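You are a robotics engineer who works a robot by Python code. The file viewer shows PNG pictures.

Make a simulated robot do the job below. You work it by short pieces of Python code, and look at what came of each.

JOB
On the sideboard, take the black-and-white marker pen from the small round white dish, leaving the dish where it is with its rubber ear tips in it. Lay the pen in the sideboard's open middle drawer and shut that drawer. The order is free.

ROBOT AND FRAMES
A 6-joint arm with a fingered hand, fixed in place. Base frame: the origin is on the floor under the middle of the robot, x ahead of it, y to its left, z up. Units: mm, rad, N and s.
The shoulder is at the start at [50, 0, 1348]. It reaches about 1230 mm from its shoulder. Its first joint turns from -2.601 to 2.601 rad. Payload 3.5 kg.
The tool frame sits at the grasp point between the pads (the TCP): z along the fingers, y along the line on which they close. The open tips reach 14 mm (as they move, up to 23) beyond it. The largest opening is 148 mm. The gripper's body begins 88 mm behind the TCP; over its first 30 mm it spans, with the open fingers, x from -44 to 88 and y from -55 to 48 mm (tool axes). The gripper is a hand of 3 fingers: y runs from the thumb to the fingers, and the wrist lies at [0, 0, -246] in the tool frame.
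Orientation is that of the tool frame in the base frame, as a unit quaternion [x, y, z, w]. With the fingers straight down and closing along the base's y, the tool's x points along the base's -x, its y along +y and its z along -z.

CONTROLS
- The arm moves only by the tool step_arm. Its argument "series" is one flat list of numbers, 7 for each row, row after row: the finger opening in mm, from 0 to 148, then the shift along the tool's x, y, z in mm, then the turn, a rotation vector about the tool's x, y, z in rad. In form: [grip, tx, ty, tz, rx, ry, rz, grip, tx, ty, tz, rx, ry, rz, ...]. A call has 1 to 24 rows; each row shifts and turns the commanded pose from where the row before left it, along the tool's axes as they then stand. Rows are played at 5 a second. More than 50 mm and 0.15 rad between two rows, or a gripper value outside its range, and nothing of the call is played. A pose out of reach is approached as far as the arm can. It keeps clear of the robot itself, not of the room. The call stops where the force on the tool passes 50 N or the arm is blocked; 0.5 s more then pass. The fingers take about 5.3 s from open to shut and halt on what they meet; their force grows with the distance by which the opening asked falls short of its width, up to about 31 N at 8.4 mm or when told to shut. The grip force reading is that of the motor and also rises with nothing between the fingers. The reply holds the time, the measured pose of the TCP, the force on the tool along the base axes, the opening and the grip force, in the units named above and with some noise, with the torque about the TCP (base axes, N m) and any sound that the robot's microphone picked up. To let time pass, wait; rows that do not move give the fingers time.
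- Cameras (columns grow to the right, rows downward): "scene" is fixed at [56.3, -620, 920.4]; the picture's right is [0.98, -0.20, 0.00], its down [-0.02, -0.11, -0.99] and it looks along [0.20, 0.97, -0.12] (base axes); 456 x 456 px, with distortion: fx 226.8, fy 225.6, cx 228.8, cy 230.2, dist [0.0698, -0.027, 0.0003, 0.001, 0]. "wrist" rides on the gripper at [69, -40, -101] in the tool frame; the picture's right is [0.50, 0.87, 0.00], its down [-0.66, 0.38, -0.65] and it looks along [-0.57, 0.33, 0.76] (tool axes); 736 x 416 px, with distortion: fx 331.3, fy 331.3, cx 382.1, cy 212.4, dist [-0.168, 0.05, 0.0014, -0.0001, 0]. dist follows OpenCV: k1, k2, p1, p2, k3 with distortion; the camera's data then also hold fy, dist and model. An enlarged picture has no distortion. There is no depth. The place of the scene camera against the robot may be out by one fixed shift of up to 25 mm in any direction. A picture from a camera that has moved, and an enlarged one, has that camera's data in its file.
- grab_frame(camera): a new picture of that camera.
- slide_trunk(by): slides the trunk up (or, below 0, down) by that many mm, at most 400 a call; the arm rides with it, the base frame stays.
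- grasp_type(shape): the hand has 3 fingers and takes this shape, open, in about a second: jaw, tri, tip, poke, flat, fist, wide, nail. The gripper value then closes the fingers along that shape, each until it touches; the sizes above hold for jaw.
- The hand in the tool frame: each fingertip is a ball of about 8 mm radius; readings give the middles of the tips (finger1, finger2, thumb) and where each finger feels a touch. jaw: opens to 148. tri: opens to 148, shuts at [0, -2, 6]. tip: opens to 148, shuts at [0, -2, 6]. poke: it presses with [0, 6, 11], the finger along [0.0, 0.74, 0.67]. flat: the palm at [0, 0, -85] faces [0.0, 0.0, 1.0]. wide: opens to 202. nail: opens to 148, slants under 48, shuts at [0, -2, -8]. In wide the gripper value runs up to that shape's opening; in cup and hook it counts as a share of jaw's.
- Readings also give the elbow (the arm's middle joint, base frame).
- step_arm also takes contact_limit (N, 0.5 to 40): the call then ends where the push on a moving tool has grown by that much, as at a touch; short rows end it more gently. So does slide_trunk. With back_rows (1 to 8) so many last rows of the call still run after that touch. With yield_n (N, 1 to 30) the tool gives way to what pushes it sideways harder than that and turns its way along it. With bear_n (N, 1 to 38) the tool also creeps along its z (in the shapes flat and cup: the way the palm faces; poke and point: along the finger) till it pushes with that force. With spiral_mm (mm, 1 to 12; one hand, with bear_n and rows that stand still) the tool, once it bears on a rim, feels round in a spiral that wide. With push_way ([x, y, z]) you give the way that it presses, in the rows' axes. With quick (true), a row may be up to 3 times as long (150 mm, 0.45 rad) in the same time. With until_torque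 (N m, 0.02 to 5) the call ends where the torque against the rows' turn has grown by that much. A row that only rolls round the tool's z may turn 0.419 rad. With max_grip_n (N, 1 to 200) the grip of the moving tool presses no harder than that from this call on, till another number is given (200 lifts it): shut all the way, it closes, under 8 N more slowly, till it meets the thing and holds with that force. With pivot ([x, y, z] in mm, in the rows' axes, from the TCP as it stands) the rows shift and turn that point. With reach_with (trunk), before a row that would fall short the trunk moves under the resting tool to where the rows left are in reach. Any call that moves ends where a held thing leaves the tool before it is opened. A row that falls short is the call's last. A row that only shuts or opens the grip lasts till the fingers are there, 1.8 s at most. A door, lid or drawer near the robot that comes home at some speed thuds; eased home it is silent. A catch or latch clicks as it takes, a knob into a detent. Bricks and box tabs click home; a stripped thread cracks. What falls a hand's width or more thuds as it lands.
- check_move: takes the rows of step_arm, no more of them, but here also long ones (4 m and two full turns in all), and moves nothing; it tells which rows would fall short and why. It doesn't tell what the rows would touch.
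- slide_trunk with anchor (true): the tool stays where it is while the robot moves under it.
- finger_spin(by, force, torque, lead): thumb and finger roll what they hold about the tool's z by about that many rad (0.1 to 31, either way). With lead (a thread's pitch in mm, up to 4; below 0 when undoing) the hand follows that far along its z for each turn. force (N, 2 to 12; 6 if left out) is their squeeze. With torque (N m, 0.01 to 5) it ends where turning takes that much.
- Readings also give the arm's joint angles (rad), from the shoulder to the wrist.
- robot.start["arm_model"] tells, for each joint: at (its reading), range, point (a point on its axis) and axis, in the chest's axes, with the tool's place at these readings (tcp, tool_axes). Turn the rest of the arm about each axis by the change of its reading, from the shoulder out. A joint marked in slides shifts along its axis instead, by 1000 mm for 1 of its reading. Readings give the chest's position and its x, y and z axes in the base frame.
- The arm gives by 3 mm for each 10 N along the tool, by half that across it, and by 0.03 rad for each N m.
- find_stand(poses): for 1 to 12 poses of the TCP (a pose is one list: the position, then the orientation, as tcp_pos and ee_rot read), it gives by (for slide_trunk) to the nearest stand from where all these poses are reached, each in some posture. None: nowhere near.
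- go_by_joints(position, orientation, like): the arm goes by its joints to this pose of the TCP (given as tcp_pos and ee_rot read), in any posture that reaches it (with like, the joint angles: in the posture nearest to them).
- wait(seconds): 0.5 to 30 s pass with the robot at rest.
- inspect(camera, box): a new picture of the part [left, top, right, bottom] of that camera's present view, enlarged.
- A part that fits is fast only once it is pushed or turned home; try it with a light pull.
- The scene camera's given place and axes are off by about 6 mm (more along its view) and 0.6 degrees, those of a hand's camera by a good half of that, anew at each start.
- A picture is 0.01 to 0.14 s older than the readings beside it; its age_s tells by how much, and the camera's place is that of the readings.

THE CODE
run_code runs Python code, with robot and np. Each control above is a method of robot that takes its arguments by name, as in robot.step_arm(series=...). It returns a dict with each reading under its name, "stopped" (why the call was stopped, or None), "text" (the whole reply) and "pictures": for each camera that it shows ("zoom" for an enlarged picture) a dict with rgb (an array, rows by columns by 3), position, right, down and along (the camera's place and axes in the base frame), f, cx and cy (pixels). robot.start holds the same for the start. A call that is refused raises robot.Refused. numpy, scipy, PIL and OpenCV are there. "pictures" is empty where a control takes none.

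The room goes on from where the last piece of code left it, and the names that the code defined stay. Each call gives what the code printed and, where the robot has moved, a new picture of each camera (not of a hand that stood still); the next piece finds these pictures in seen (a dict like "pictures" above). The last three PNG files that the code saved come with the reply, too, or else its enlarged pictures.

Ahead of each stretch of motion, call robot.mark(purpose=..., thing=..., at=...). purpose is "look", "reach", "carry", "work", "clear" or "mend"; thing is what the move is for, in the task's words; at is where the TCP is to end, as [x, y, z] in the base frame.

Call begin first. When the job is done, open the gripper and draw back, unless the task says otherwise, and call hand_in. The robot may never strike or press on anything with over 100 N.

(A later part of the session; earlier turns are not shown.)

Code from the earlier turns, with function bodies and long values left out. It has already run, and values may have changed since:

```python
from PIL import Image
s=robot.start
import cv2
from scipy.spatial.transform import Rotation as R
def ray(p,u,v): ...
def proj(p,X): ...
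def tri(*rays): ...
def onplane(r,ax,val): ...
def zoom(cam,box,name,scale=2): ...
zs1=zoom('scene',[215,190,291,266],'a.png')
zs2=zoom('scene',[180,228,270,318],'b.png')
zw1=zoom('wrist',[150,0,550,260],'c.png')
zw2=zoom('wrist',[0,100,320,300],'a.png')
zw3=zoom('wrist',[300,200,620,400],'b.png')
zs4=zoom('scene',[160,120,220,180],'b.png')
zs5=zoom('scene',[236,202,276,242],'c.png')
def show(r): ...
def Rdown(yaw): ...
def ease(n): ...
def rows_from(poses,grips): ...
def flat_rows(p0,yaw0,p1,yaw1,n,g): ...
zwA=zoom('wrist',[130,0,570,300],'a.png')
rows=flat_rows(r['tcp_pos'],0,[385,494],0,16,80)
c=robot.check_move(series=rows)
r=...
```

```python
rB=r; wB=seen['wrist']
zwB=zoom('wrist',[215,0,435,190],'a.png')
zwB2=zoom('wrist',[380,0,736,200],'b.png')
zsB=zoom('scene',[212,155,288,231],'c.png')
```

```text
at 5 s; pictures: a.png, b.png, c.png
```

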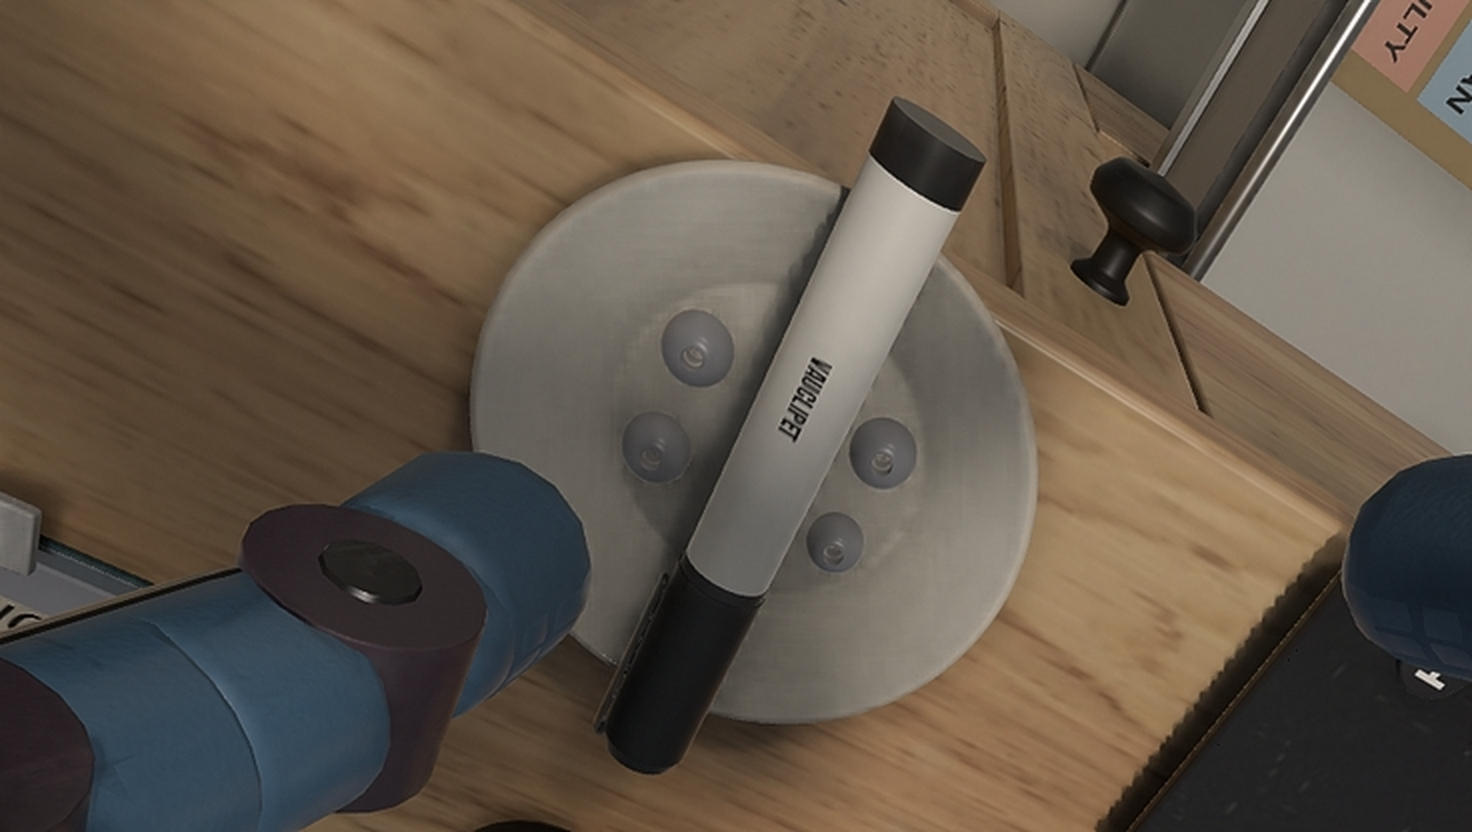

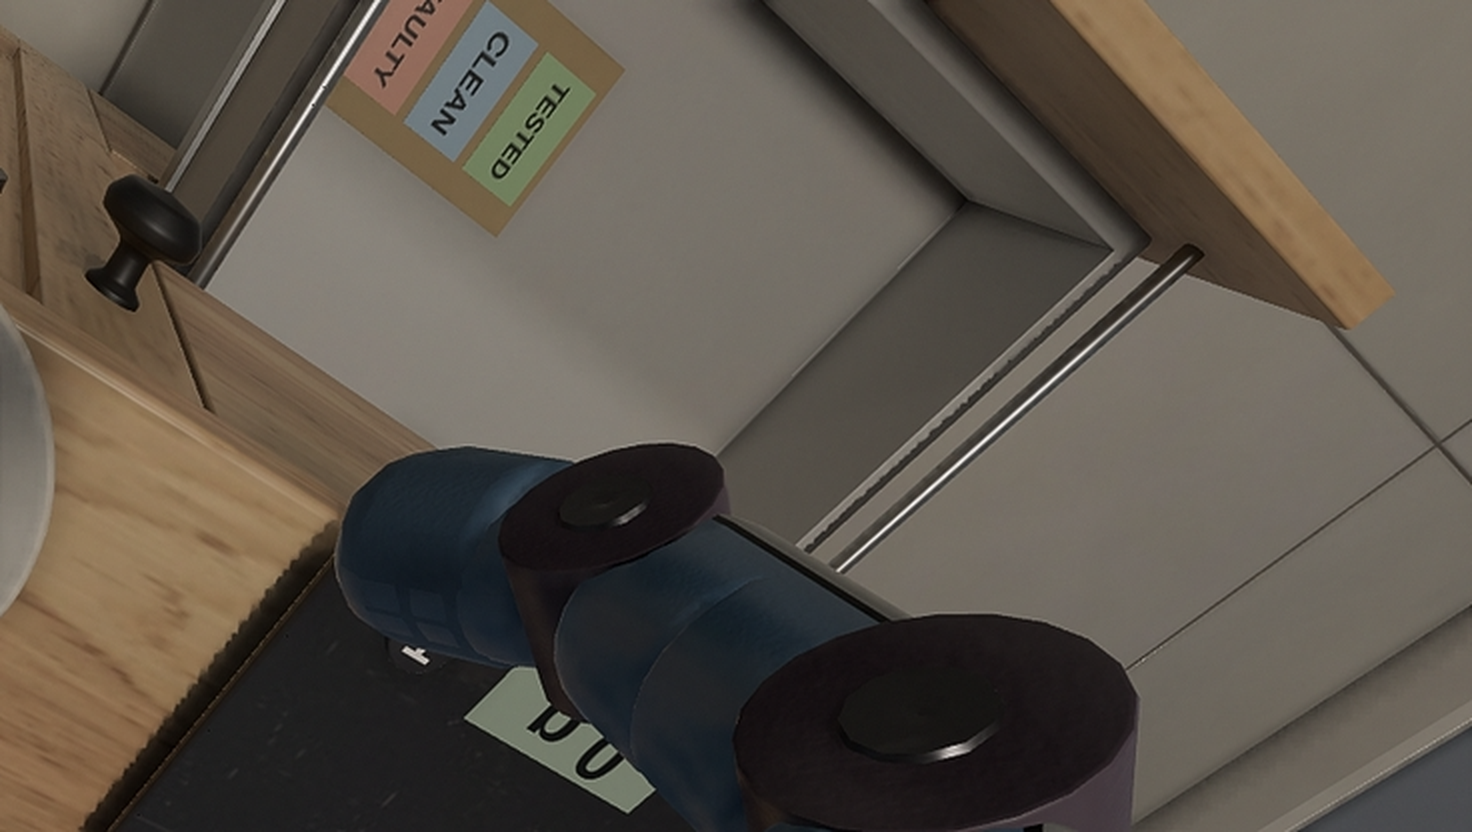

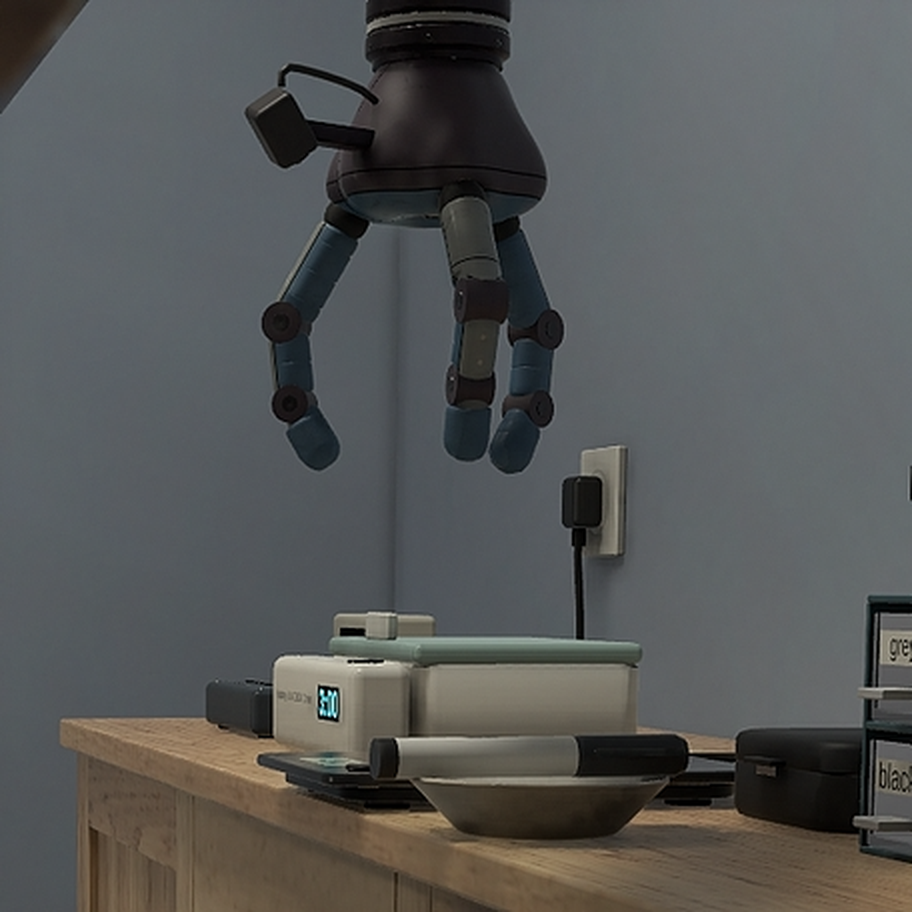

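```python
from scipy.optimize import least_squares
R0=R.from_quat([-0.001,1,0,-0.001])
def corr(p,par):
    q=dict(p)
    if abs(p['position'][1]+620)<1:
        dR=R.from_rotvec(par[3:6]); dp=par[0:3]
    else:
        M=np.array([p['right'],p['down'],p['along']]).T
        dR=R.from_rotvec(M@par[9:12]); dp=M@par[6:9]
    q['position']=np.array(p['position'])+dp
    for k in('right','down','along'): q[k]=dR.apply(np.array(p[k]))
    return q
obs={
'knobL':[(zs2,446,86),(zw1,1029,727),(zwA,1016,746)],
'knobTop':[(zs2,520,139),(zw1,739,595),(zwA,724,629)],
'knobR':[(zs2,625,222),(zw1,362,418),(zwA,325,466),(zwB,1143,206)],
'knobMid':[(zs2,129,521),(zw1,913,175),(zwA,900,198)],
'f_near_top_out':[(zs2,196,447),(zw1,576,46),(zwA,547,73)],
'f_near_top_in':[(zs2,227,446),(zw1,569,73),(zwA,540,102)],
'f_far_top_out':[(zs2,146,261),(zw1,1158,412),(zwA,1148,436),(zwB2,1394,292)],
'f_far_top_in':[(zs2,170,260),(zw1,1144,431),(zwA,1133,454),(zwB2,1350,330)],
'f_near_bot':[(zs2,198,863),(zw1,643,8),(zwA,629,28)],
'td_near_bot':[(zs2,653,413),(zw1,459,400),(zwA,440,426),(zwB,1147,252)],
'td_far_bot':[(zs2,486,243),(zw1,968,644),(zwA,951,650)],
'card1':[(zw1,817,257),(zwA,803,270),(zwB2,625,70)],
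'card2':[(zw1,771,344),(zwA,758,353),(zwB2,497,237)],
'lcd':[(zw1,424,683),(zwA,374,771),(zwB2,464,718)],
'lcd2':[(zw1,531,725),(zwA,493,805),(zwB2,630,813)],
'pen_end':[(zs5,169,371),(zwB,939,130)],
'pen_capend':[(zs5,746,362),(zwB,644,752)],
}
known=[(zs4,np.array(s['tcp_pos'])+R0.apply(t),uv) for t,uv in zip(s['fingertips'],((147,746),(536,758),(346,700)))]
known+=[(zsB,np.array(rB['tcp_pos'])+R0.apply(t),uv) for t,uv in zip(rB['fingertips'],((319,450),(510,452),(466,440)))]
known+=[(wB,np.array(rB['tcp_pos'])+R0.apply(rB['fingertips'][1]),(378.5,261))]
names=list(obs)
X0=np.array([tri(*[ray(*o) for o in obs[n]])[0] for n in names])
def res(v):
    par=v[:12];X=v[12:].reshape(-1,3);e=[]
    for n,x in zip(names,X):
        for p,u,w in obs[n]:
            sg=0.0008 if abs(p['position'][1]+620)<1 else 0.002
            if n=='pen_capend': sg*=3
            e+=list((proj(corr(p,par),x)-(u,w))/p['f']/sg)
    for p,x,uv in known:
        e+=list((proj(corr(p,par),x)-uv)/p['f']*np.linalg.norm(x-p['position'])/1.0)
    e+=list(par[:3]/13)+list(par[3:6]/0.008)+list(par[6:9]/2.5)+list(par[9:12]/0.005)
    return np.array(e)
sol=least_squares(res,np.r_[np.zeros(12),X0.ravel()],x_scale=np.r_[[1]*3,[.001]*3,[1]*3,[.001]*3,np.ones(X0.size)])
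par=sol.x[:12]; P=dict(zip(names,sol.x[12:].reshape(-1,3)))
print(par[:3],par[3:6]*1000,par[6:9],par[9:]*1000,'rms',np.sqrt(np.mean(sol.fun**2)))
for n in names: print(n,P[n])
cB=corr(zwB,par); c5=corr(zs5,par)
zc=P['pen_end'][2]
for a,b in (((869,153),(959,211)),((686,553),(768,596))):
    A=onplane(ray(cB,*a),2,zc);B=onplane(ray(cB,*b),2,zc); print(A,B,(A+B)/2,np.linalg.norm(A-B))
rim=np.array([onplane(ray(cB,*uv),2,zc-9) for uv in ((471,400),(520,250),(620,178),(730,159),(1000,330),(1038,470),(1000,610),(900,698),(780,723),(600,658))])
A=np.c_[2*rim[:,:2],np.ones(len(rim))];q=np.linalg.lstsq(A,(rim[:,:2]**2).sum(1),rcond=None)[0];print('dish',q[:2],np.sqrt(q[2]+q[0]**2+q[1]**2))
dish0=q[:2].copy()
print('dish bottom',onplane(ray(c5,320,505),1,q[1]+10),onplane(ray(c5,625,508),1,q[1]-10),'rim',onplane(ray(c5,722,408),1,q[1]-17))
for uv in ((697,348),(656,447),(883,453),(835,542)): print('eartip',onplane(ray(cB,*uv),2,zc-25))
zf=P['card1'][2]
print('floor corners',onplane(ray(corr(zwB2,par),967,201),2,zf),onplane(ray(corr(zwA,par),852,565),2,zf),onplane(ray(corr(zwA,par),538,419),2,zf))
zsC=zoom('scene',[110,20,280,190],'c.png')
```

```text
[-0.7  0.4 -5.4] [-10.2  -2.8   2.5] [2.9 3.7 2.5] [ 5.7  2.8 -6.9] rms 0.5859757774128813
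knobL [ 366.6 1057.1  653.2]
knobTop [366.2 797.8 658.1]
knobR [366.3 538.1 658.4]
knobMid [115.1 795.3 422.6]
f_near_top_out [141.1 568.2 539.7]
f_near_top_in [156.9 568.9 538.9]
f_far_top_out [ 139.2 1024.2  535.4]
f_far_top_in [ 156.  1025.4  535.5]
f_near_bot [140.2 568.4 307.7]
td_near_bot [391.4 569.  544.1]
td_far_bot [ 390.4 1026.1  538.7]
card1 [223.6 770.7 336.8]
card2 [313.2 771.4 335.1]
lcd [399.6 638.9 818.3]
lcd2 [399.  698.6 818.4]
pen_end [353.4 469.6 833.2]
pen_capend [488.1 470.8 833.7]
[361.8 461.5 833.2] [361.7 478.1 833.2] [361.7 469.8 833.2] 16.57683273130542
[440.5 461.5 833.2] [440.7 479.1 833.2] [440.6 470.3 833.2] 17.52755334783306
dish [424.  468.3] 54.69404681739358
dish bottom [391.6 478.3 802.3] [456.  458.3 802.6] rim [475.4 451.3 825.2]
eartip [412.8 448.  808.2]
eartip [435.1 448.  808.2]
eartip [412.6 488.6 808.2]
eartip [434.9 488.5 808.2]
floor corners [169.8 980.4 336.8] [485.3 980.2 336.8] [486.6 610.4 336.8]
at 5 s; pictures: c.png
```

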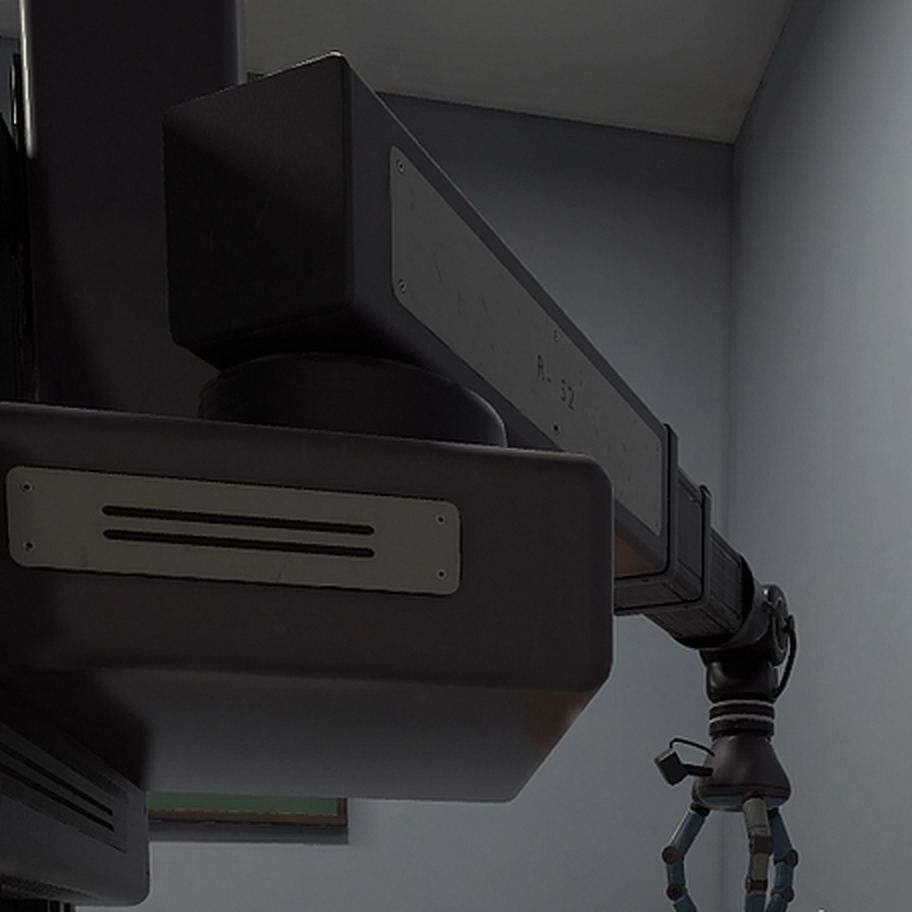

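```python
robot.mark(purpose='reach',thing='marker pen',at=[422,475.5,838])
rows=flat_rows([384,494.5],0,[422,475.5],0.008,5,62)
r=robot.step_arm(series=rows); show(r); rC=r
wC=robot.grab_frame(camera='wrist')['pictures']['wrist']
zwC=zoom('wrist',[230,0,550,180],'a.png')
zwC2=zoom('wrist',[220,90,560,300],'b.png')
zsD=zoom('scene',[222,165,288,231],'c.png')
```

```text
{'stopped': None, 'time': 6.8, 'tcp_pos': [423.1, 476.0, 968.1], 'ee_rot': [-0.005, 1.0, 0.0, -0.002], 'wrist_force': [-0.7, -0.4, 0.7], 'gripper_width': 61.1, 'gripper_force': 0.0, 'fingertips': [[33.8, 18.5, 5.9], [-33.6, 18.3, 6.3], [0.1, -39.4, 4.7]], 'joint angles': [-0.906, 0.0, 0.075, 0.089, 0.002, -1.571, -0.674], 'chest position': [-0.1, -0.1, 1212.7]}
at 7 s; pictures: scene, wrist, a.png, b.png, c.png
```

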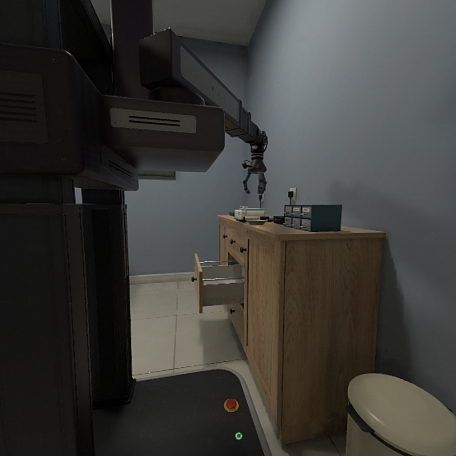

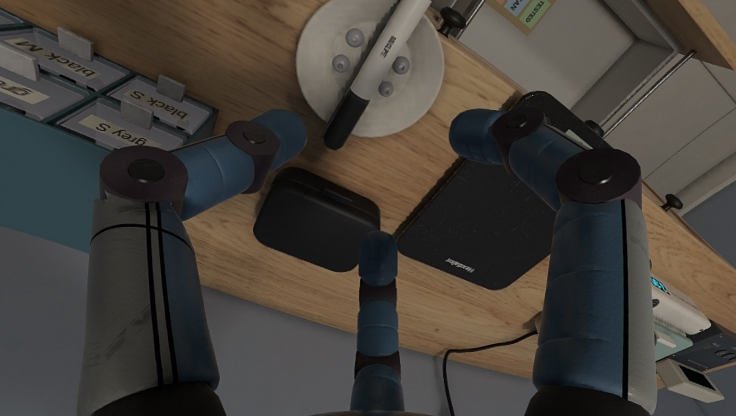

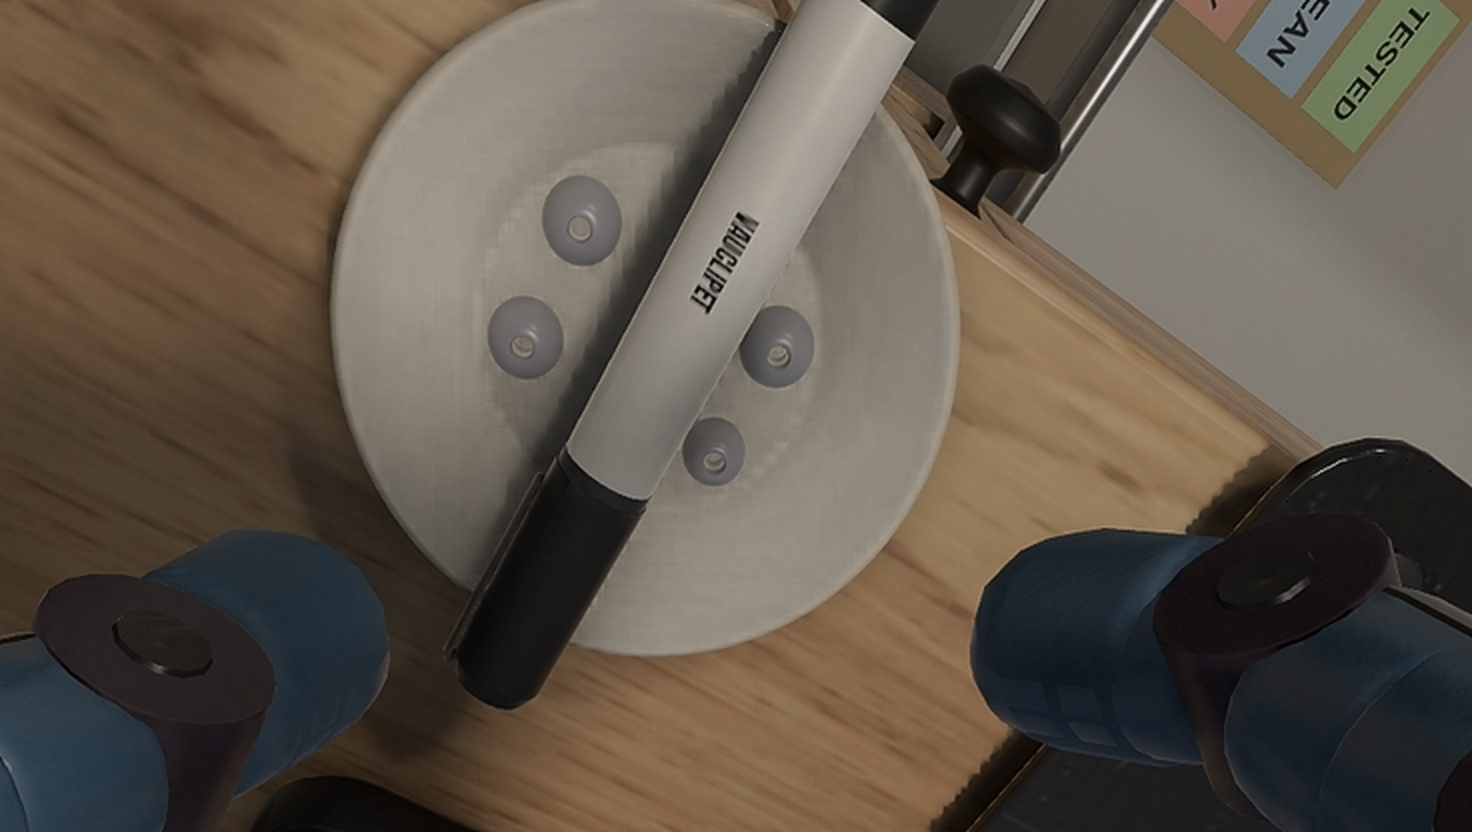

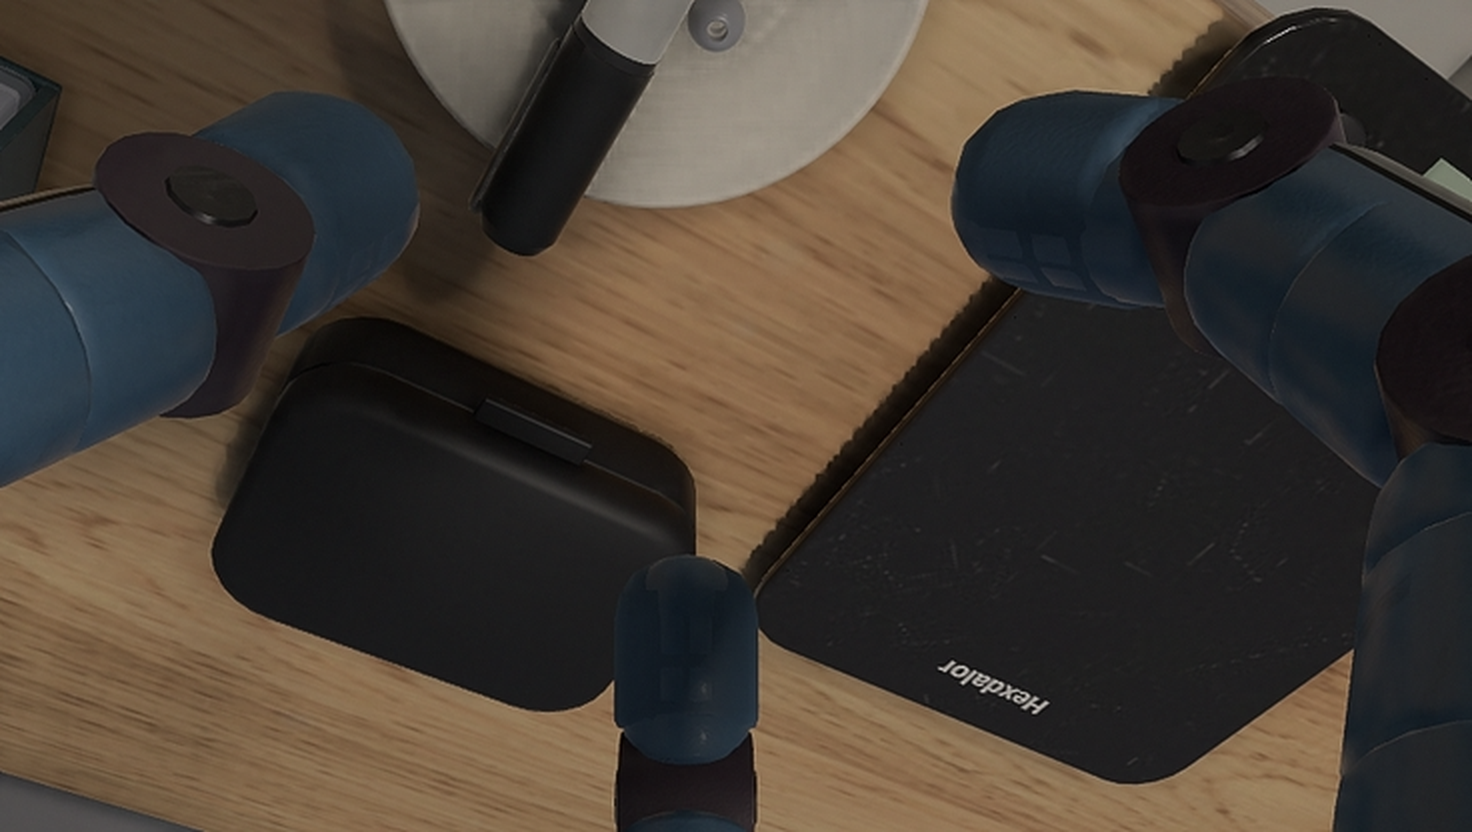

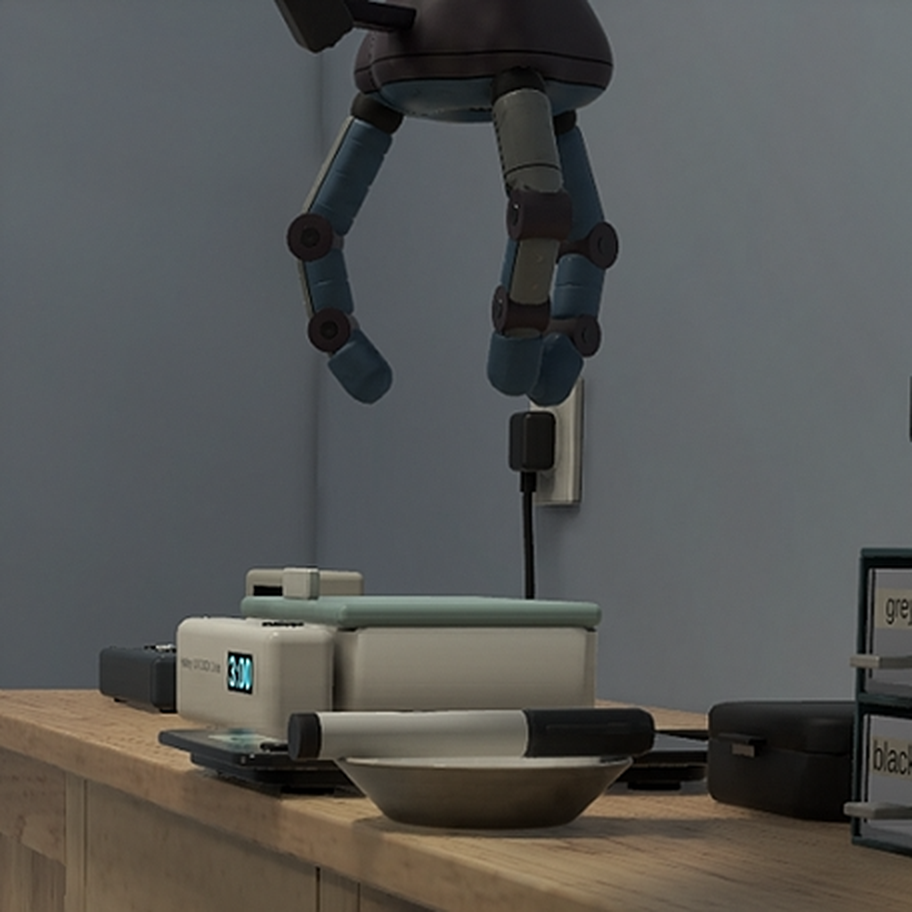

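```python
RC=R.from_quat(rC['ee_rot'])
tipsC=[np.array(rC['tcp_pos'])+RC.apply(t) for t in rC['fingertips']]
def campose_tool(p):
    M=np.array([p['right'],p['down'],p['along']]).T
    return M
def overlay(p,pts,name,rad=8):
    im=np.ascontiguousarray(p['rgb']).copy()
    for pp,col in ((p,(255,0,0)),(corr(p,par),(0,255,0))):
        for x in pts:
            d=x-pp['position'];d/=np.linalg.norm(d);a=np.cross(d,[0.3,0.1,1]);a/=np.linalg.norm(a);b=np.cross(d,a)
            c=np.array([proj(pp,x+rad*(a*np.cos(t)+b*np.sin(t))) for t in np.linspace(0,6.28,40)])
            cv2.polylines(im,[np.round(c).astype(np.int32)],True,col,1)
    Image.fromarray(im).save(name)
overlay(zwC2,tipsC,'a.png'); overlay(zsD,tipsC,'b.png')
for pp in (zwC,corr(zwC,par)):
  for a,b in (((566,446),(648,499)),):
    A=onplane(ray(pp,*a),2,zc);B=onplane(ray(pp,*b),2,zc); print(A,B,(A+B)/2,np.linalg.norm(A-B))
for a,b in (((693,355),(579,228)),((651,456),(522,346)),((883,461),(779,355)),((834,551),(714,461)),((818,360),(747,215)),((789,438),(700,309))):
    print(tri(ray(cB,*a),ray(corr(zwC,par),*b)))
```

```text
[439.6 459.4 833.2] [440.6 476.3 833.2] [440.1 467.9 833.2] 16.890538121279608
[441.  463.6 833.2] [441.8 480.4 833.2] [441.4 472.  833.2] 16.879964145705127
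(array([413.5, 449.2, 812.6]), [1.4, 1.4])
(array([435.2, 449.3, 814.6]), [1.4, 1.4])
(array([413.1, 490. , 812.8]), [1.3, 1.3])
(array([435.5, 489.8, 812.9]), [1.3, 1.3])
(array([392.5, 469. , 842.4]), [1.4, 1.4])
(array([408.1, 470.3, 839.4]), [1.2, 1.2])
at 7 s; pictures: a.png, b.png
```

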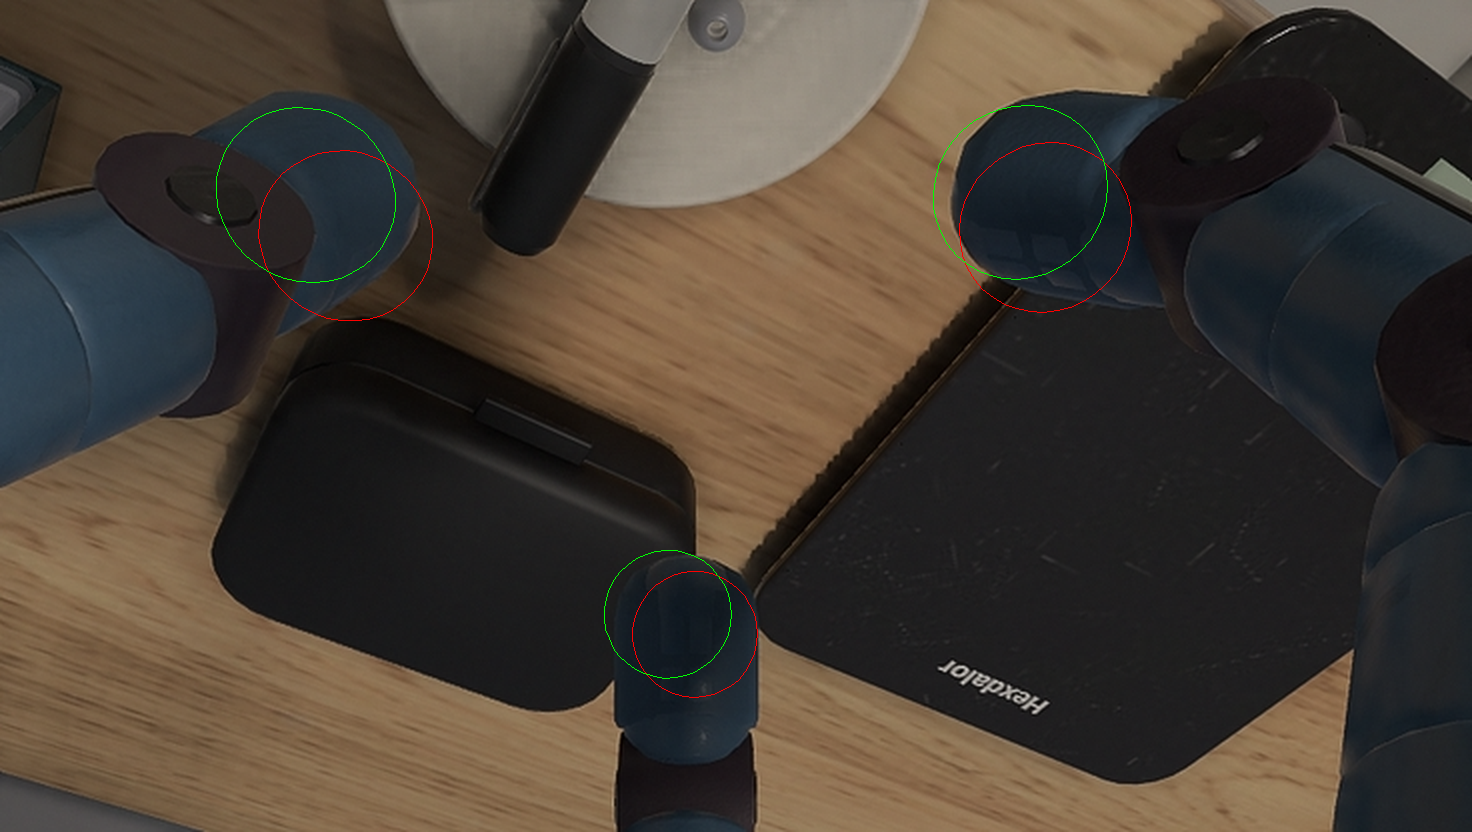

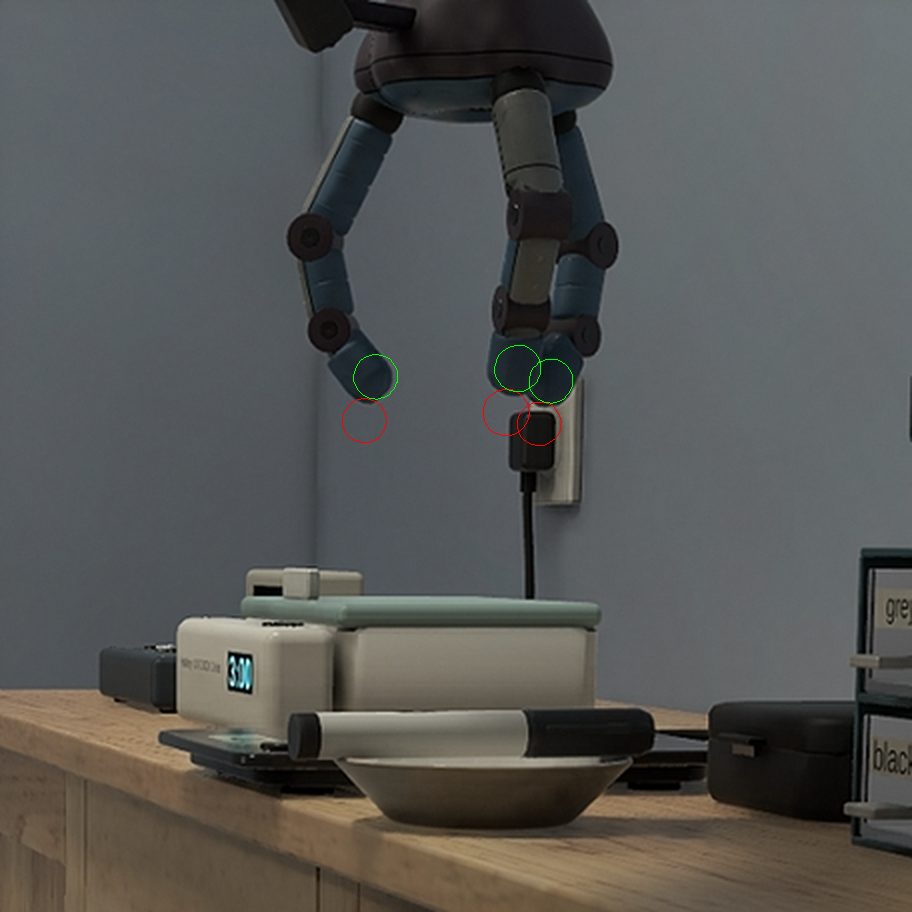

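```python
robot.mark(purpose='reach',thing='marker pen',at=[423,476,838])
r=robot.slide_trunk(by=-102); show(r)
r=robot.slide_trunk(by=838-r['tcp_pos'][2],contact_limit=4); show(r); rD=r
zwD=zoom('wrist',[220,20,560,300],'a.png')
zsE=zoom('scene',[234,190,278,234],'b.png')
```

```text
{'stopped': None, 'time': 8.3, 'tcp_pos': [422.3, 475.6, 864.5], 'ee_rot': [-0.005, 1.0, 0.0, -0.001], 'wrist_force': [-0.3, -0.8, 0.0], 'gripper_width': 61.6, 'gripper_force': 0.1, 'fingertips': [[33.8, 18.5, 5.9], [-33.6, 18.3, 6.3], [0.1, -39.4, 4.7]], 'joint angles': [-0.906, 0.0, 0.075, 0.089, 0.0, -1.571, -0.674], 'chest position': [0.7, 0.5, 1110.1]}
{'stopped': None, 'time': 10.5, 'tcp_pos': [421.4, 474.8, 839.4], 'ee_rot': [-0.005, 1.0, 0.0, -0.001], 'wrist_force': [-0.3, -0.7, 0.5], 'gripper_width': 61.6, 'gripper_force': 0.1, 'fingertips': [[33.8, 18.5, 5.9], [-33.6, 18.3, 6.3], [0.1, -39.4, 4.7]], 'joint angles': [-0.908, 0.0, 0.075, 0.089, 0.0, -1.571, -0.672], 'chest position': [-0.4, -0.2, 1084.9]}
at 11 s; pictures: scene, wrist, a.png, b.png
```

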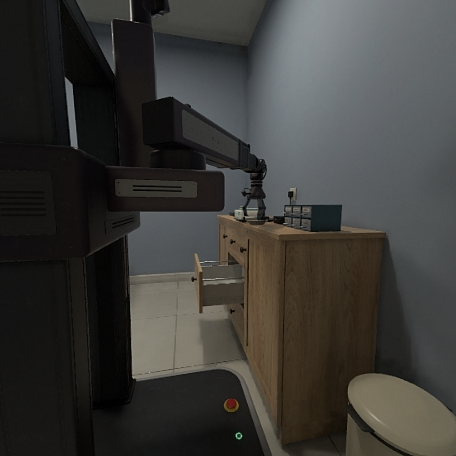

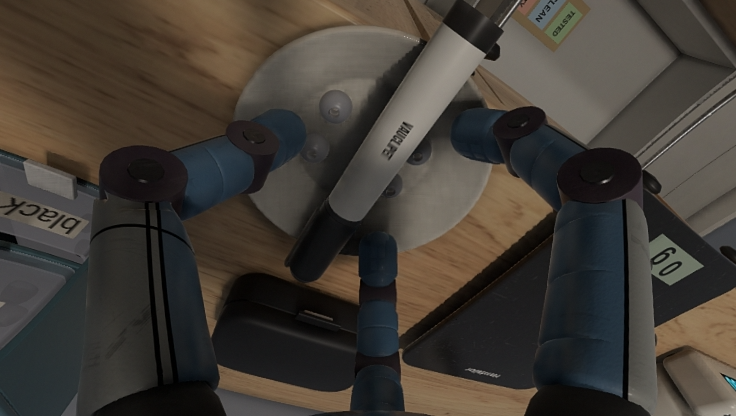

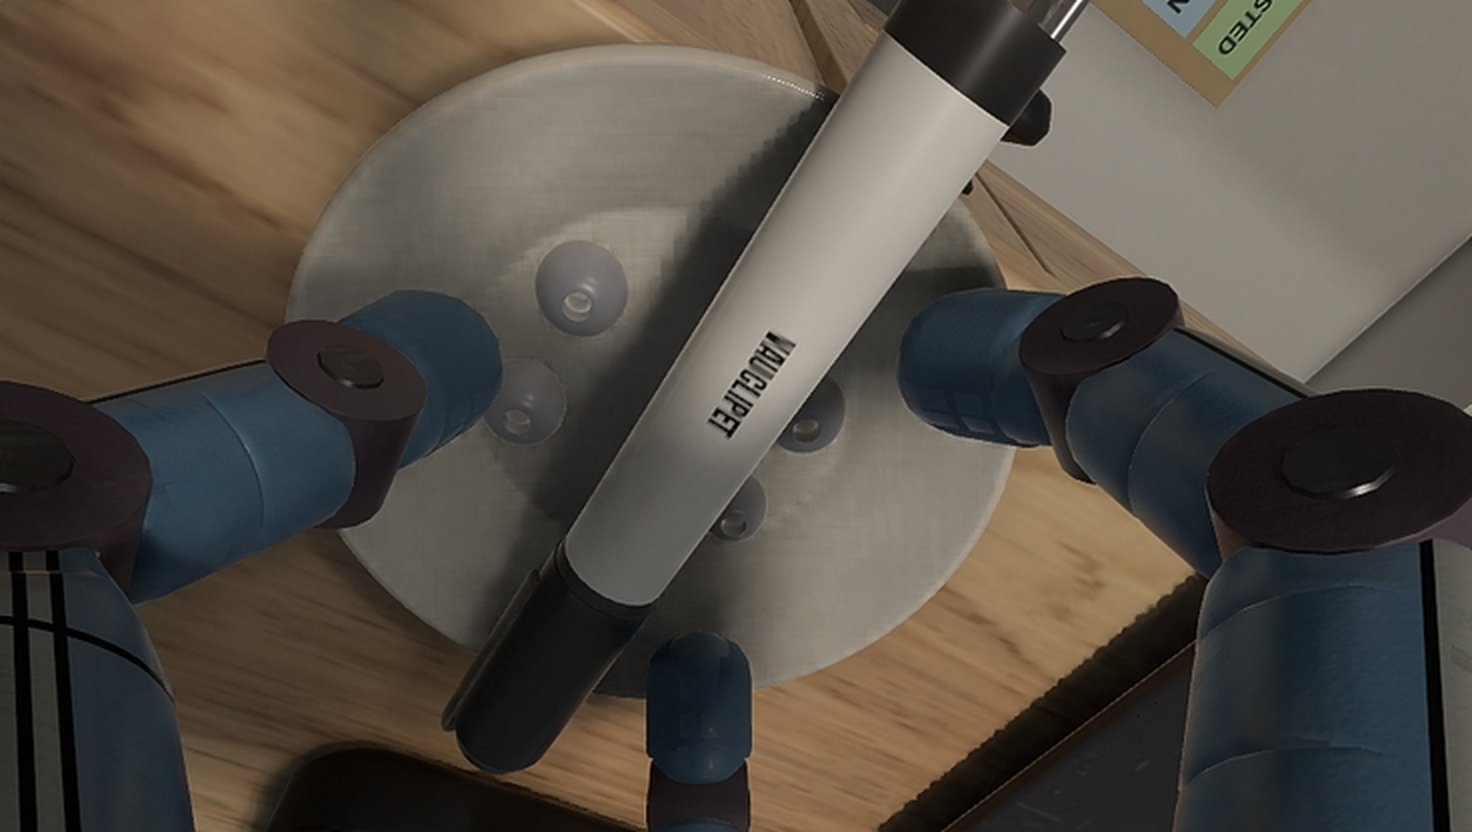

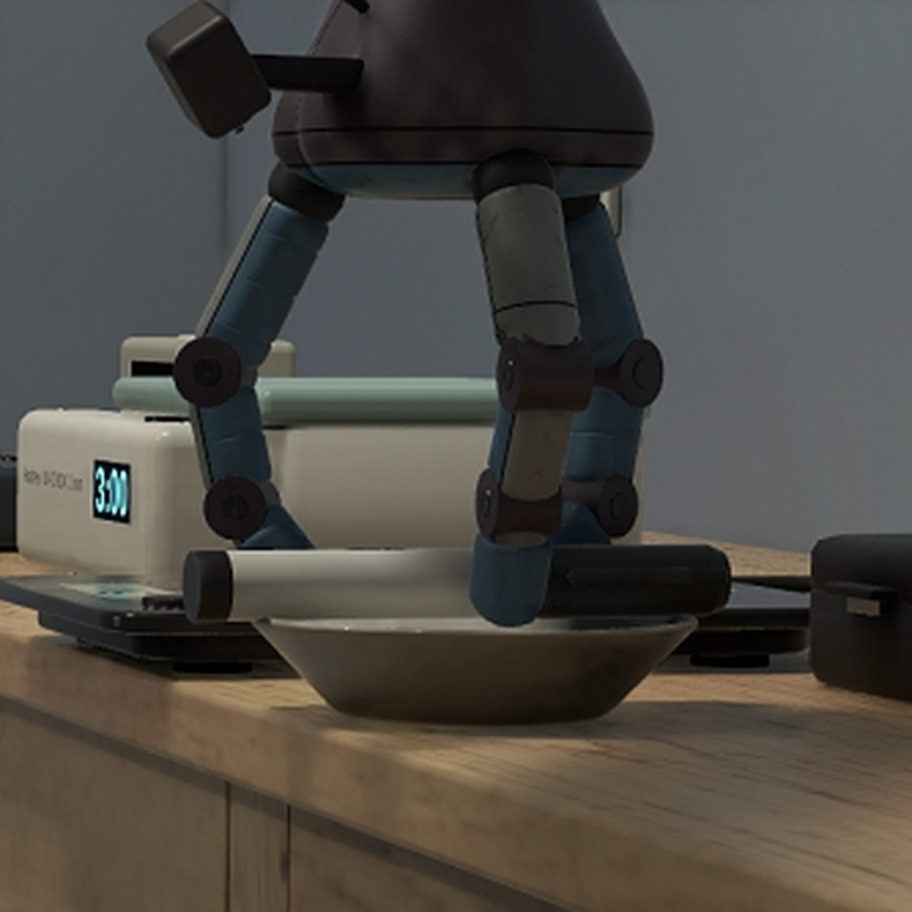

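```python
robot.mark(purpose='reach',thing='marker pen',at=[422,475,839])
r=robot.step_arm(series=[0,0,0,0,0,0,0]*2,max_grip_n=10); print(r['text']); rE=r
zwE=zoom('wrist',[220,20,560,300],'a.png')
zsF=zoom('scene',[234,190,278,234],'b.png')
```

```text
time: 13.1
tcp_pos: [421.5, 475.1, 839.4]
ee_rot: [-0.005, 1.0, 0.0, -0.001]
wrist_force: [0.8, 0.2, -0.1]
mean force: [0.17, 0.04, 0.08]
torque: [0.02, -0.02, 0.01]
gripper_width: 20.2
gripper_force: 9.9
shape: jaw
fingertips: [[6.0, 7.0, 2.8], [-6.9, 6.7, 2.7], [-0.6, -21.3, 5.9]]
touch: [[6.1, 2.1, 4.5], [-5.0, 3.3, 3.5], [0.0, -14.7, 5.3]]
joint angles: [-0.908, 0.0, 0.075, 0.089, 0.0, -1.571, -0.672]
elbow: [360.4, 396.2, 1083.5]
joints allow a turn about the tool's z of: [3.665, -2.269]
trunk travel left (down, up): [-600.0, 370.0]
chest position: [-0.3, -0.2, 1085.0]
chest axes: [[1.0, 0.0, 0.0], [0.0, 1.0, -0.0001], [0.0, 0.0001, 1.0]]
at 13 s; pictures: scene, wrist, a.png, b.png
```

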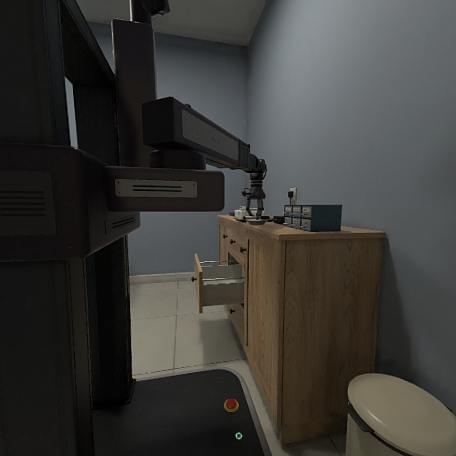

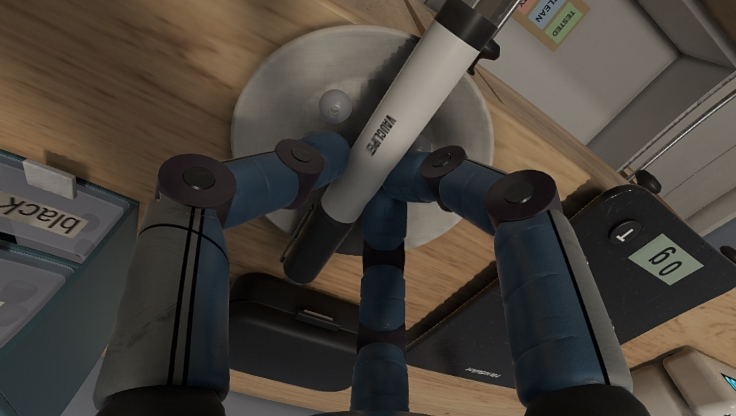

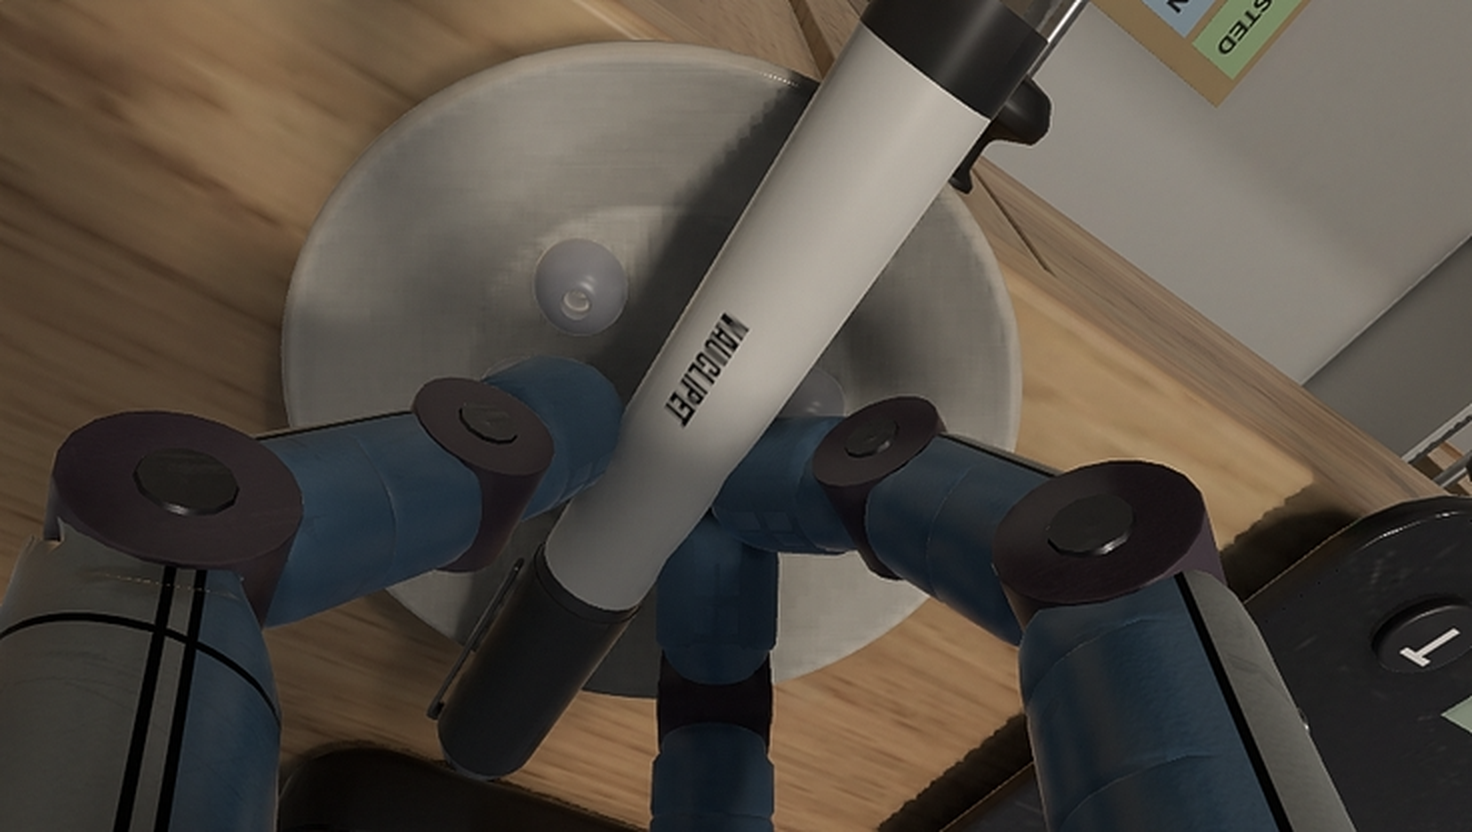

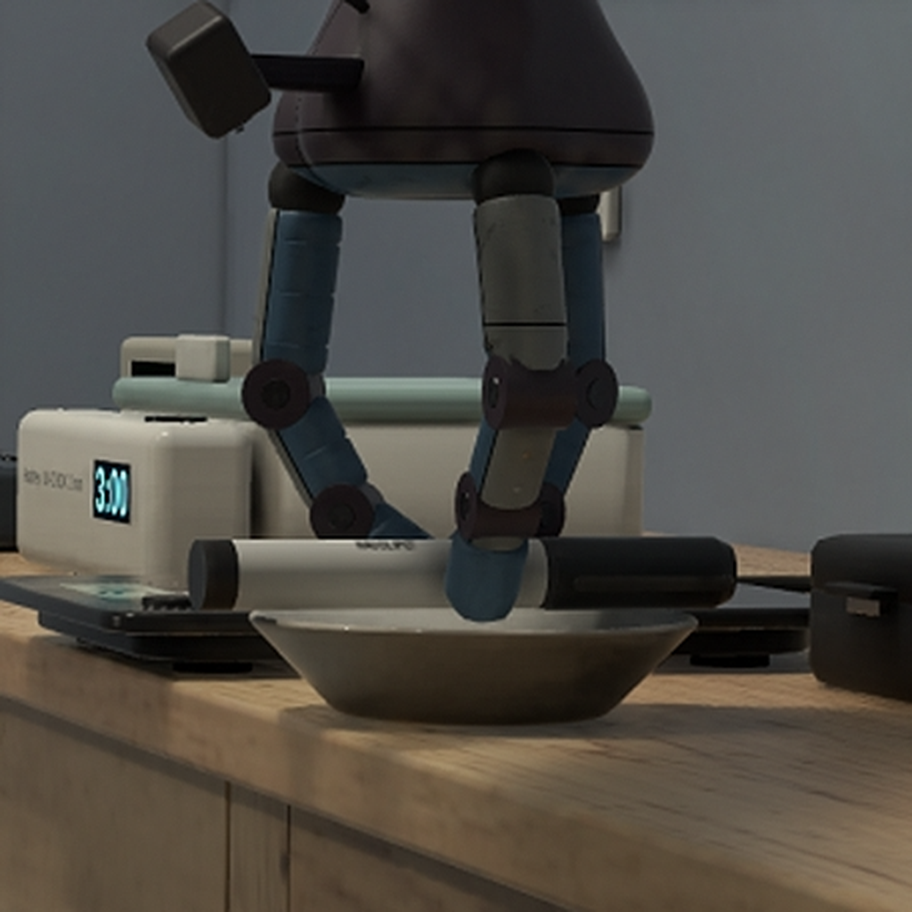

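```python
robot.mark(purpose='carry',thing='marker pen',at=[272,850,351])
r=robot.slide_trunk(by=45); show(r)
if r['stopped'] is None and r['gripper_width']>15:
    rows=flat_rows([422,475.5],0.008,[272,850],0.6,16,0)
    c=robot.check_move(series=rows); print(c['text'])
    if 'every row' in c['text']:
        r=robot.step_arm(series=rows); print(r['text']); rF=r
        zwF=zoom('wrist',[100,0,660,316],'a.png')
        zsG=zoom('scene',[130,100,290,260],'b.png')
```

```text
{'stopped': None, 'time': 14.1, 'tcp_pos': [421.2, 476.4, 883.5], 'ee_rot': [-0.005, 1.0, 0.0, -0.001], 'wrist_force': [-0.3, -0.8, 0.3], 'gripper_width': 20.5, 'gripper_force': 9.8, 'fingertips': [[6.0, 7.0, 2.8], [-6.9, 6.7, 2.7], [-0.6, -21.3, 5.9]], 'joint angles': [-0.908, 0.0, 0.075, 0.089, 0.0, -1.571, -0.672], 'chest position': [-0.1, -0.4, 1130.5]}
every row is in reach
fingertips at the last pose, as now bent (base frame): [[263.0, 852.0, 881.0], [274.0, 860.0, 881.0], [284.0, 833.0, 878.0]]
time: 17.8
tcp_pos: [272.1, 851.3, 884.0]
ee_rot: [-0.295, 0.955, -0.001, 0.001]
wrist_force: [0.7, 1.0, -1.1]
torque: [0.0, 0.04, 0.0]
gripper_width: 20.2
gripper_force: 10.1
shape: jaw
fingertips: [[6.0, 7.0, 2.8], [-6.9, 6.7, 2.7], [-0.6, -21.3, 5.9]]
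touch: [[5.1, 2.9, 4.3], [-5.2, 3.0, 3.1], [0.1, -16.1, 4.5]]
joint angles: [-1.314, 0.0, 0.213, 0.225, -0.002, -1.573, -0.857]
elbow: [245.3, 754.7, 1127.5]
joints allow a turn about the tool's z of: [3.84, -2.094]
trunk travel left (down, up): [-645.0, 325.0]
chest position: [0.0, -0.2, 1130.1]
chest axes: [[1.0, 0.0, 0.0], [0.0, 1.0, -0.0003], [0.0, 0.0003, 1.0]]
at 18 s; pictures: scene, wrist, a.png, b.png
```

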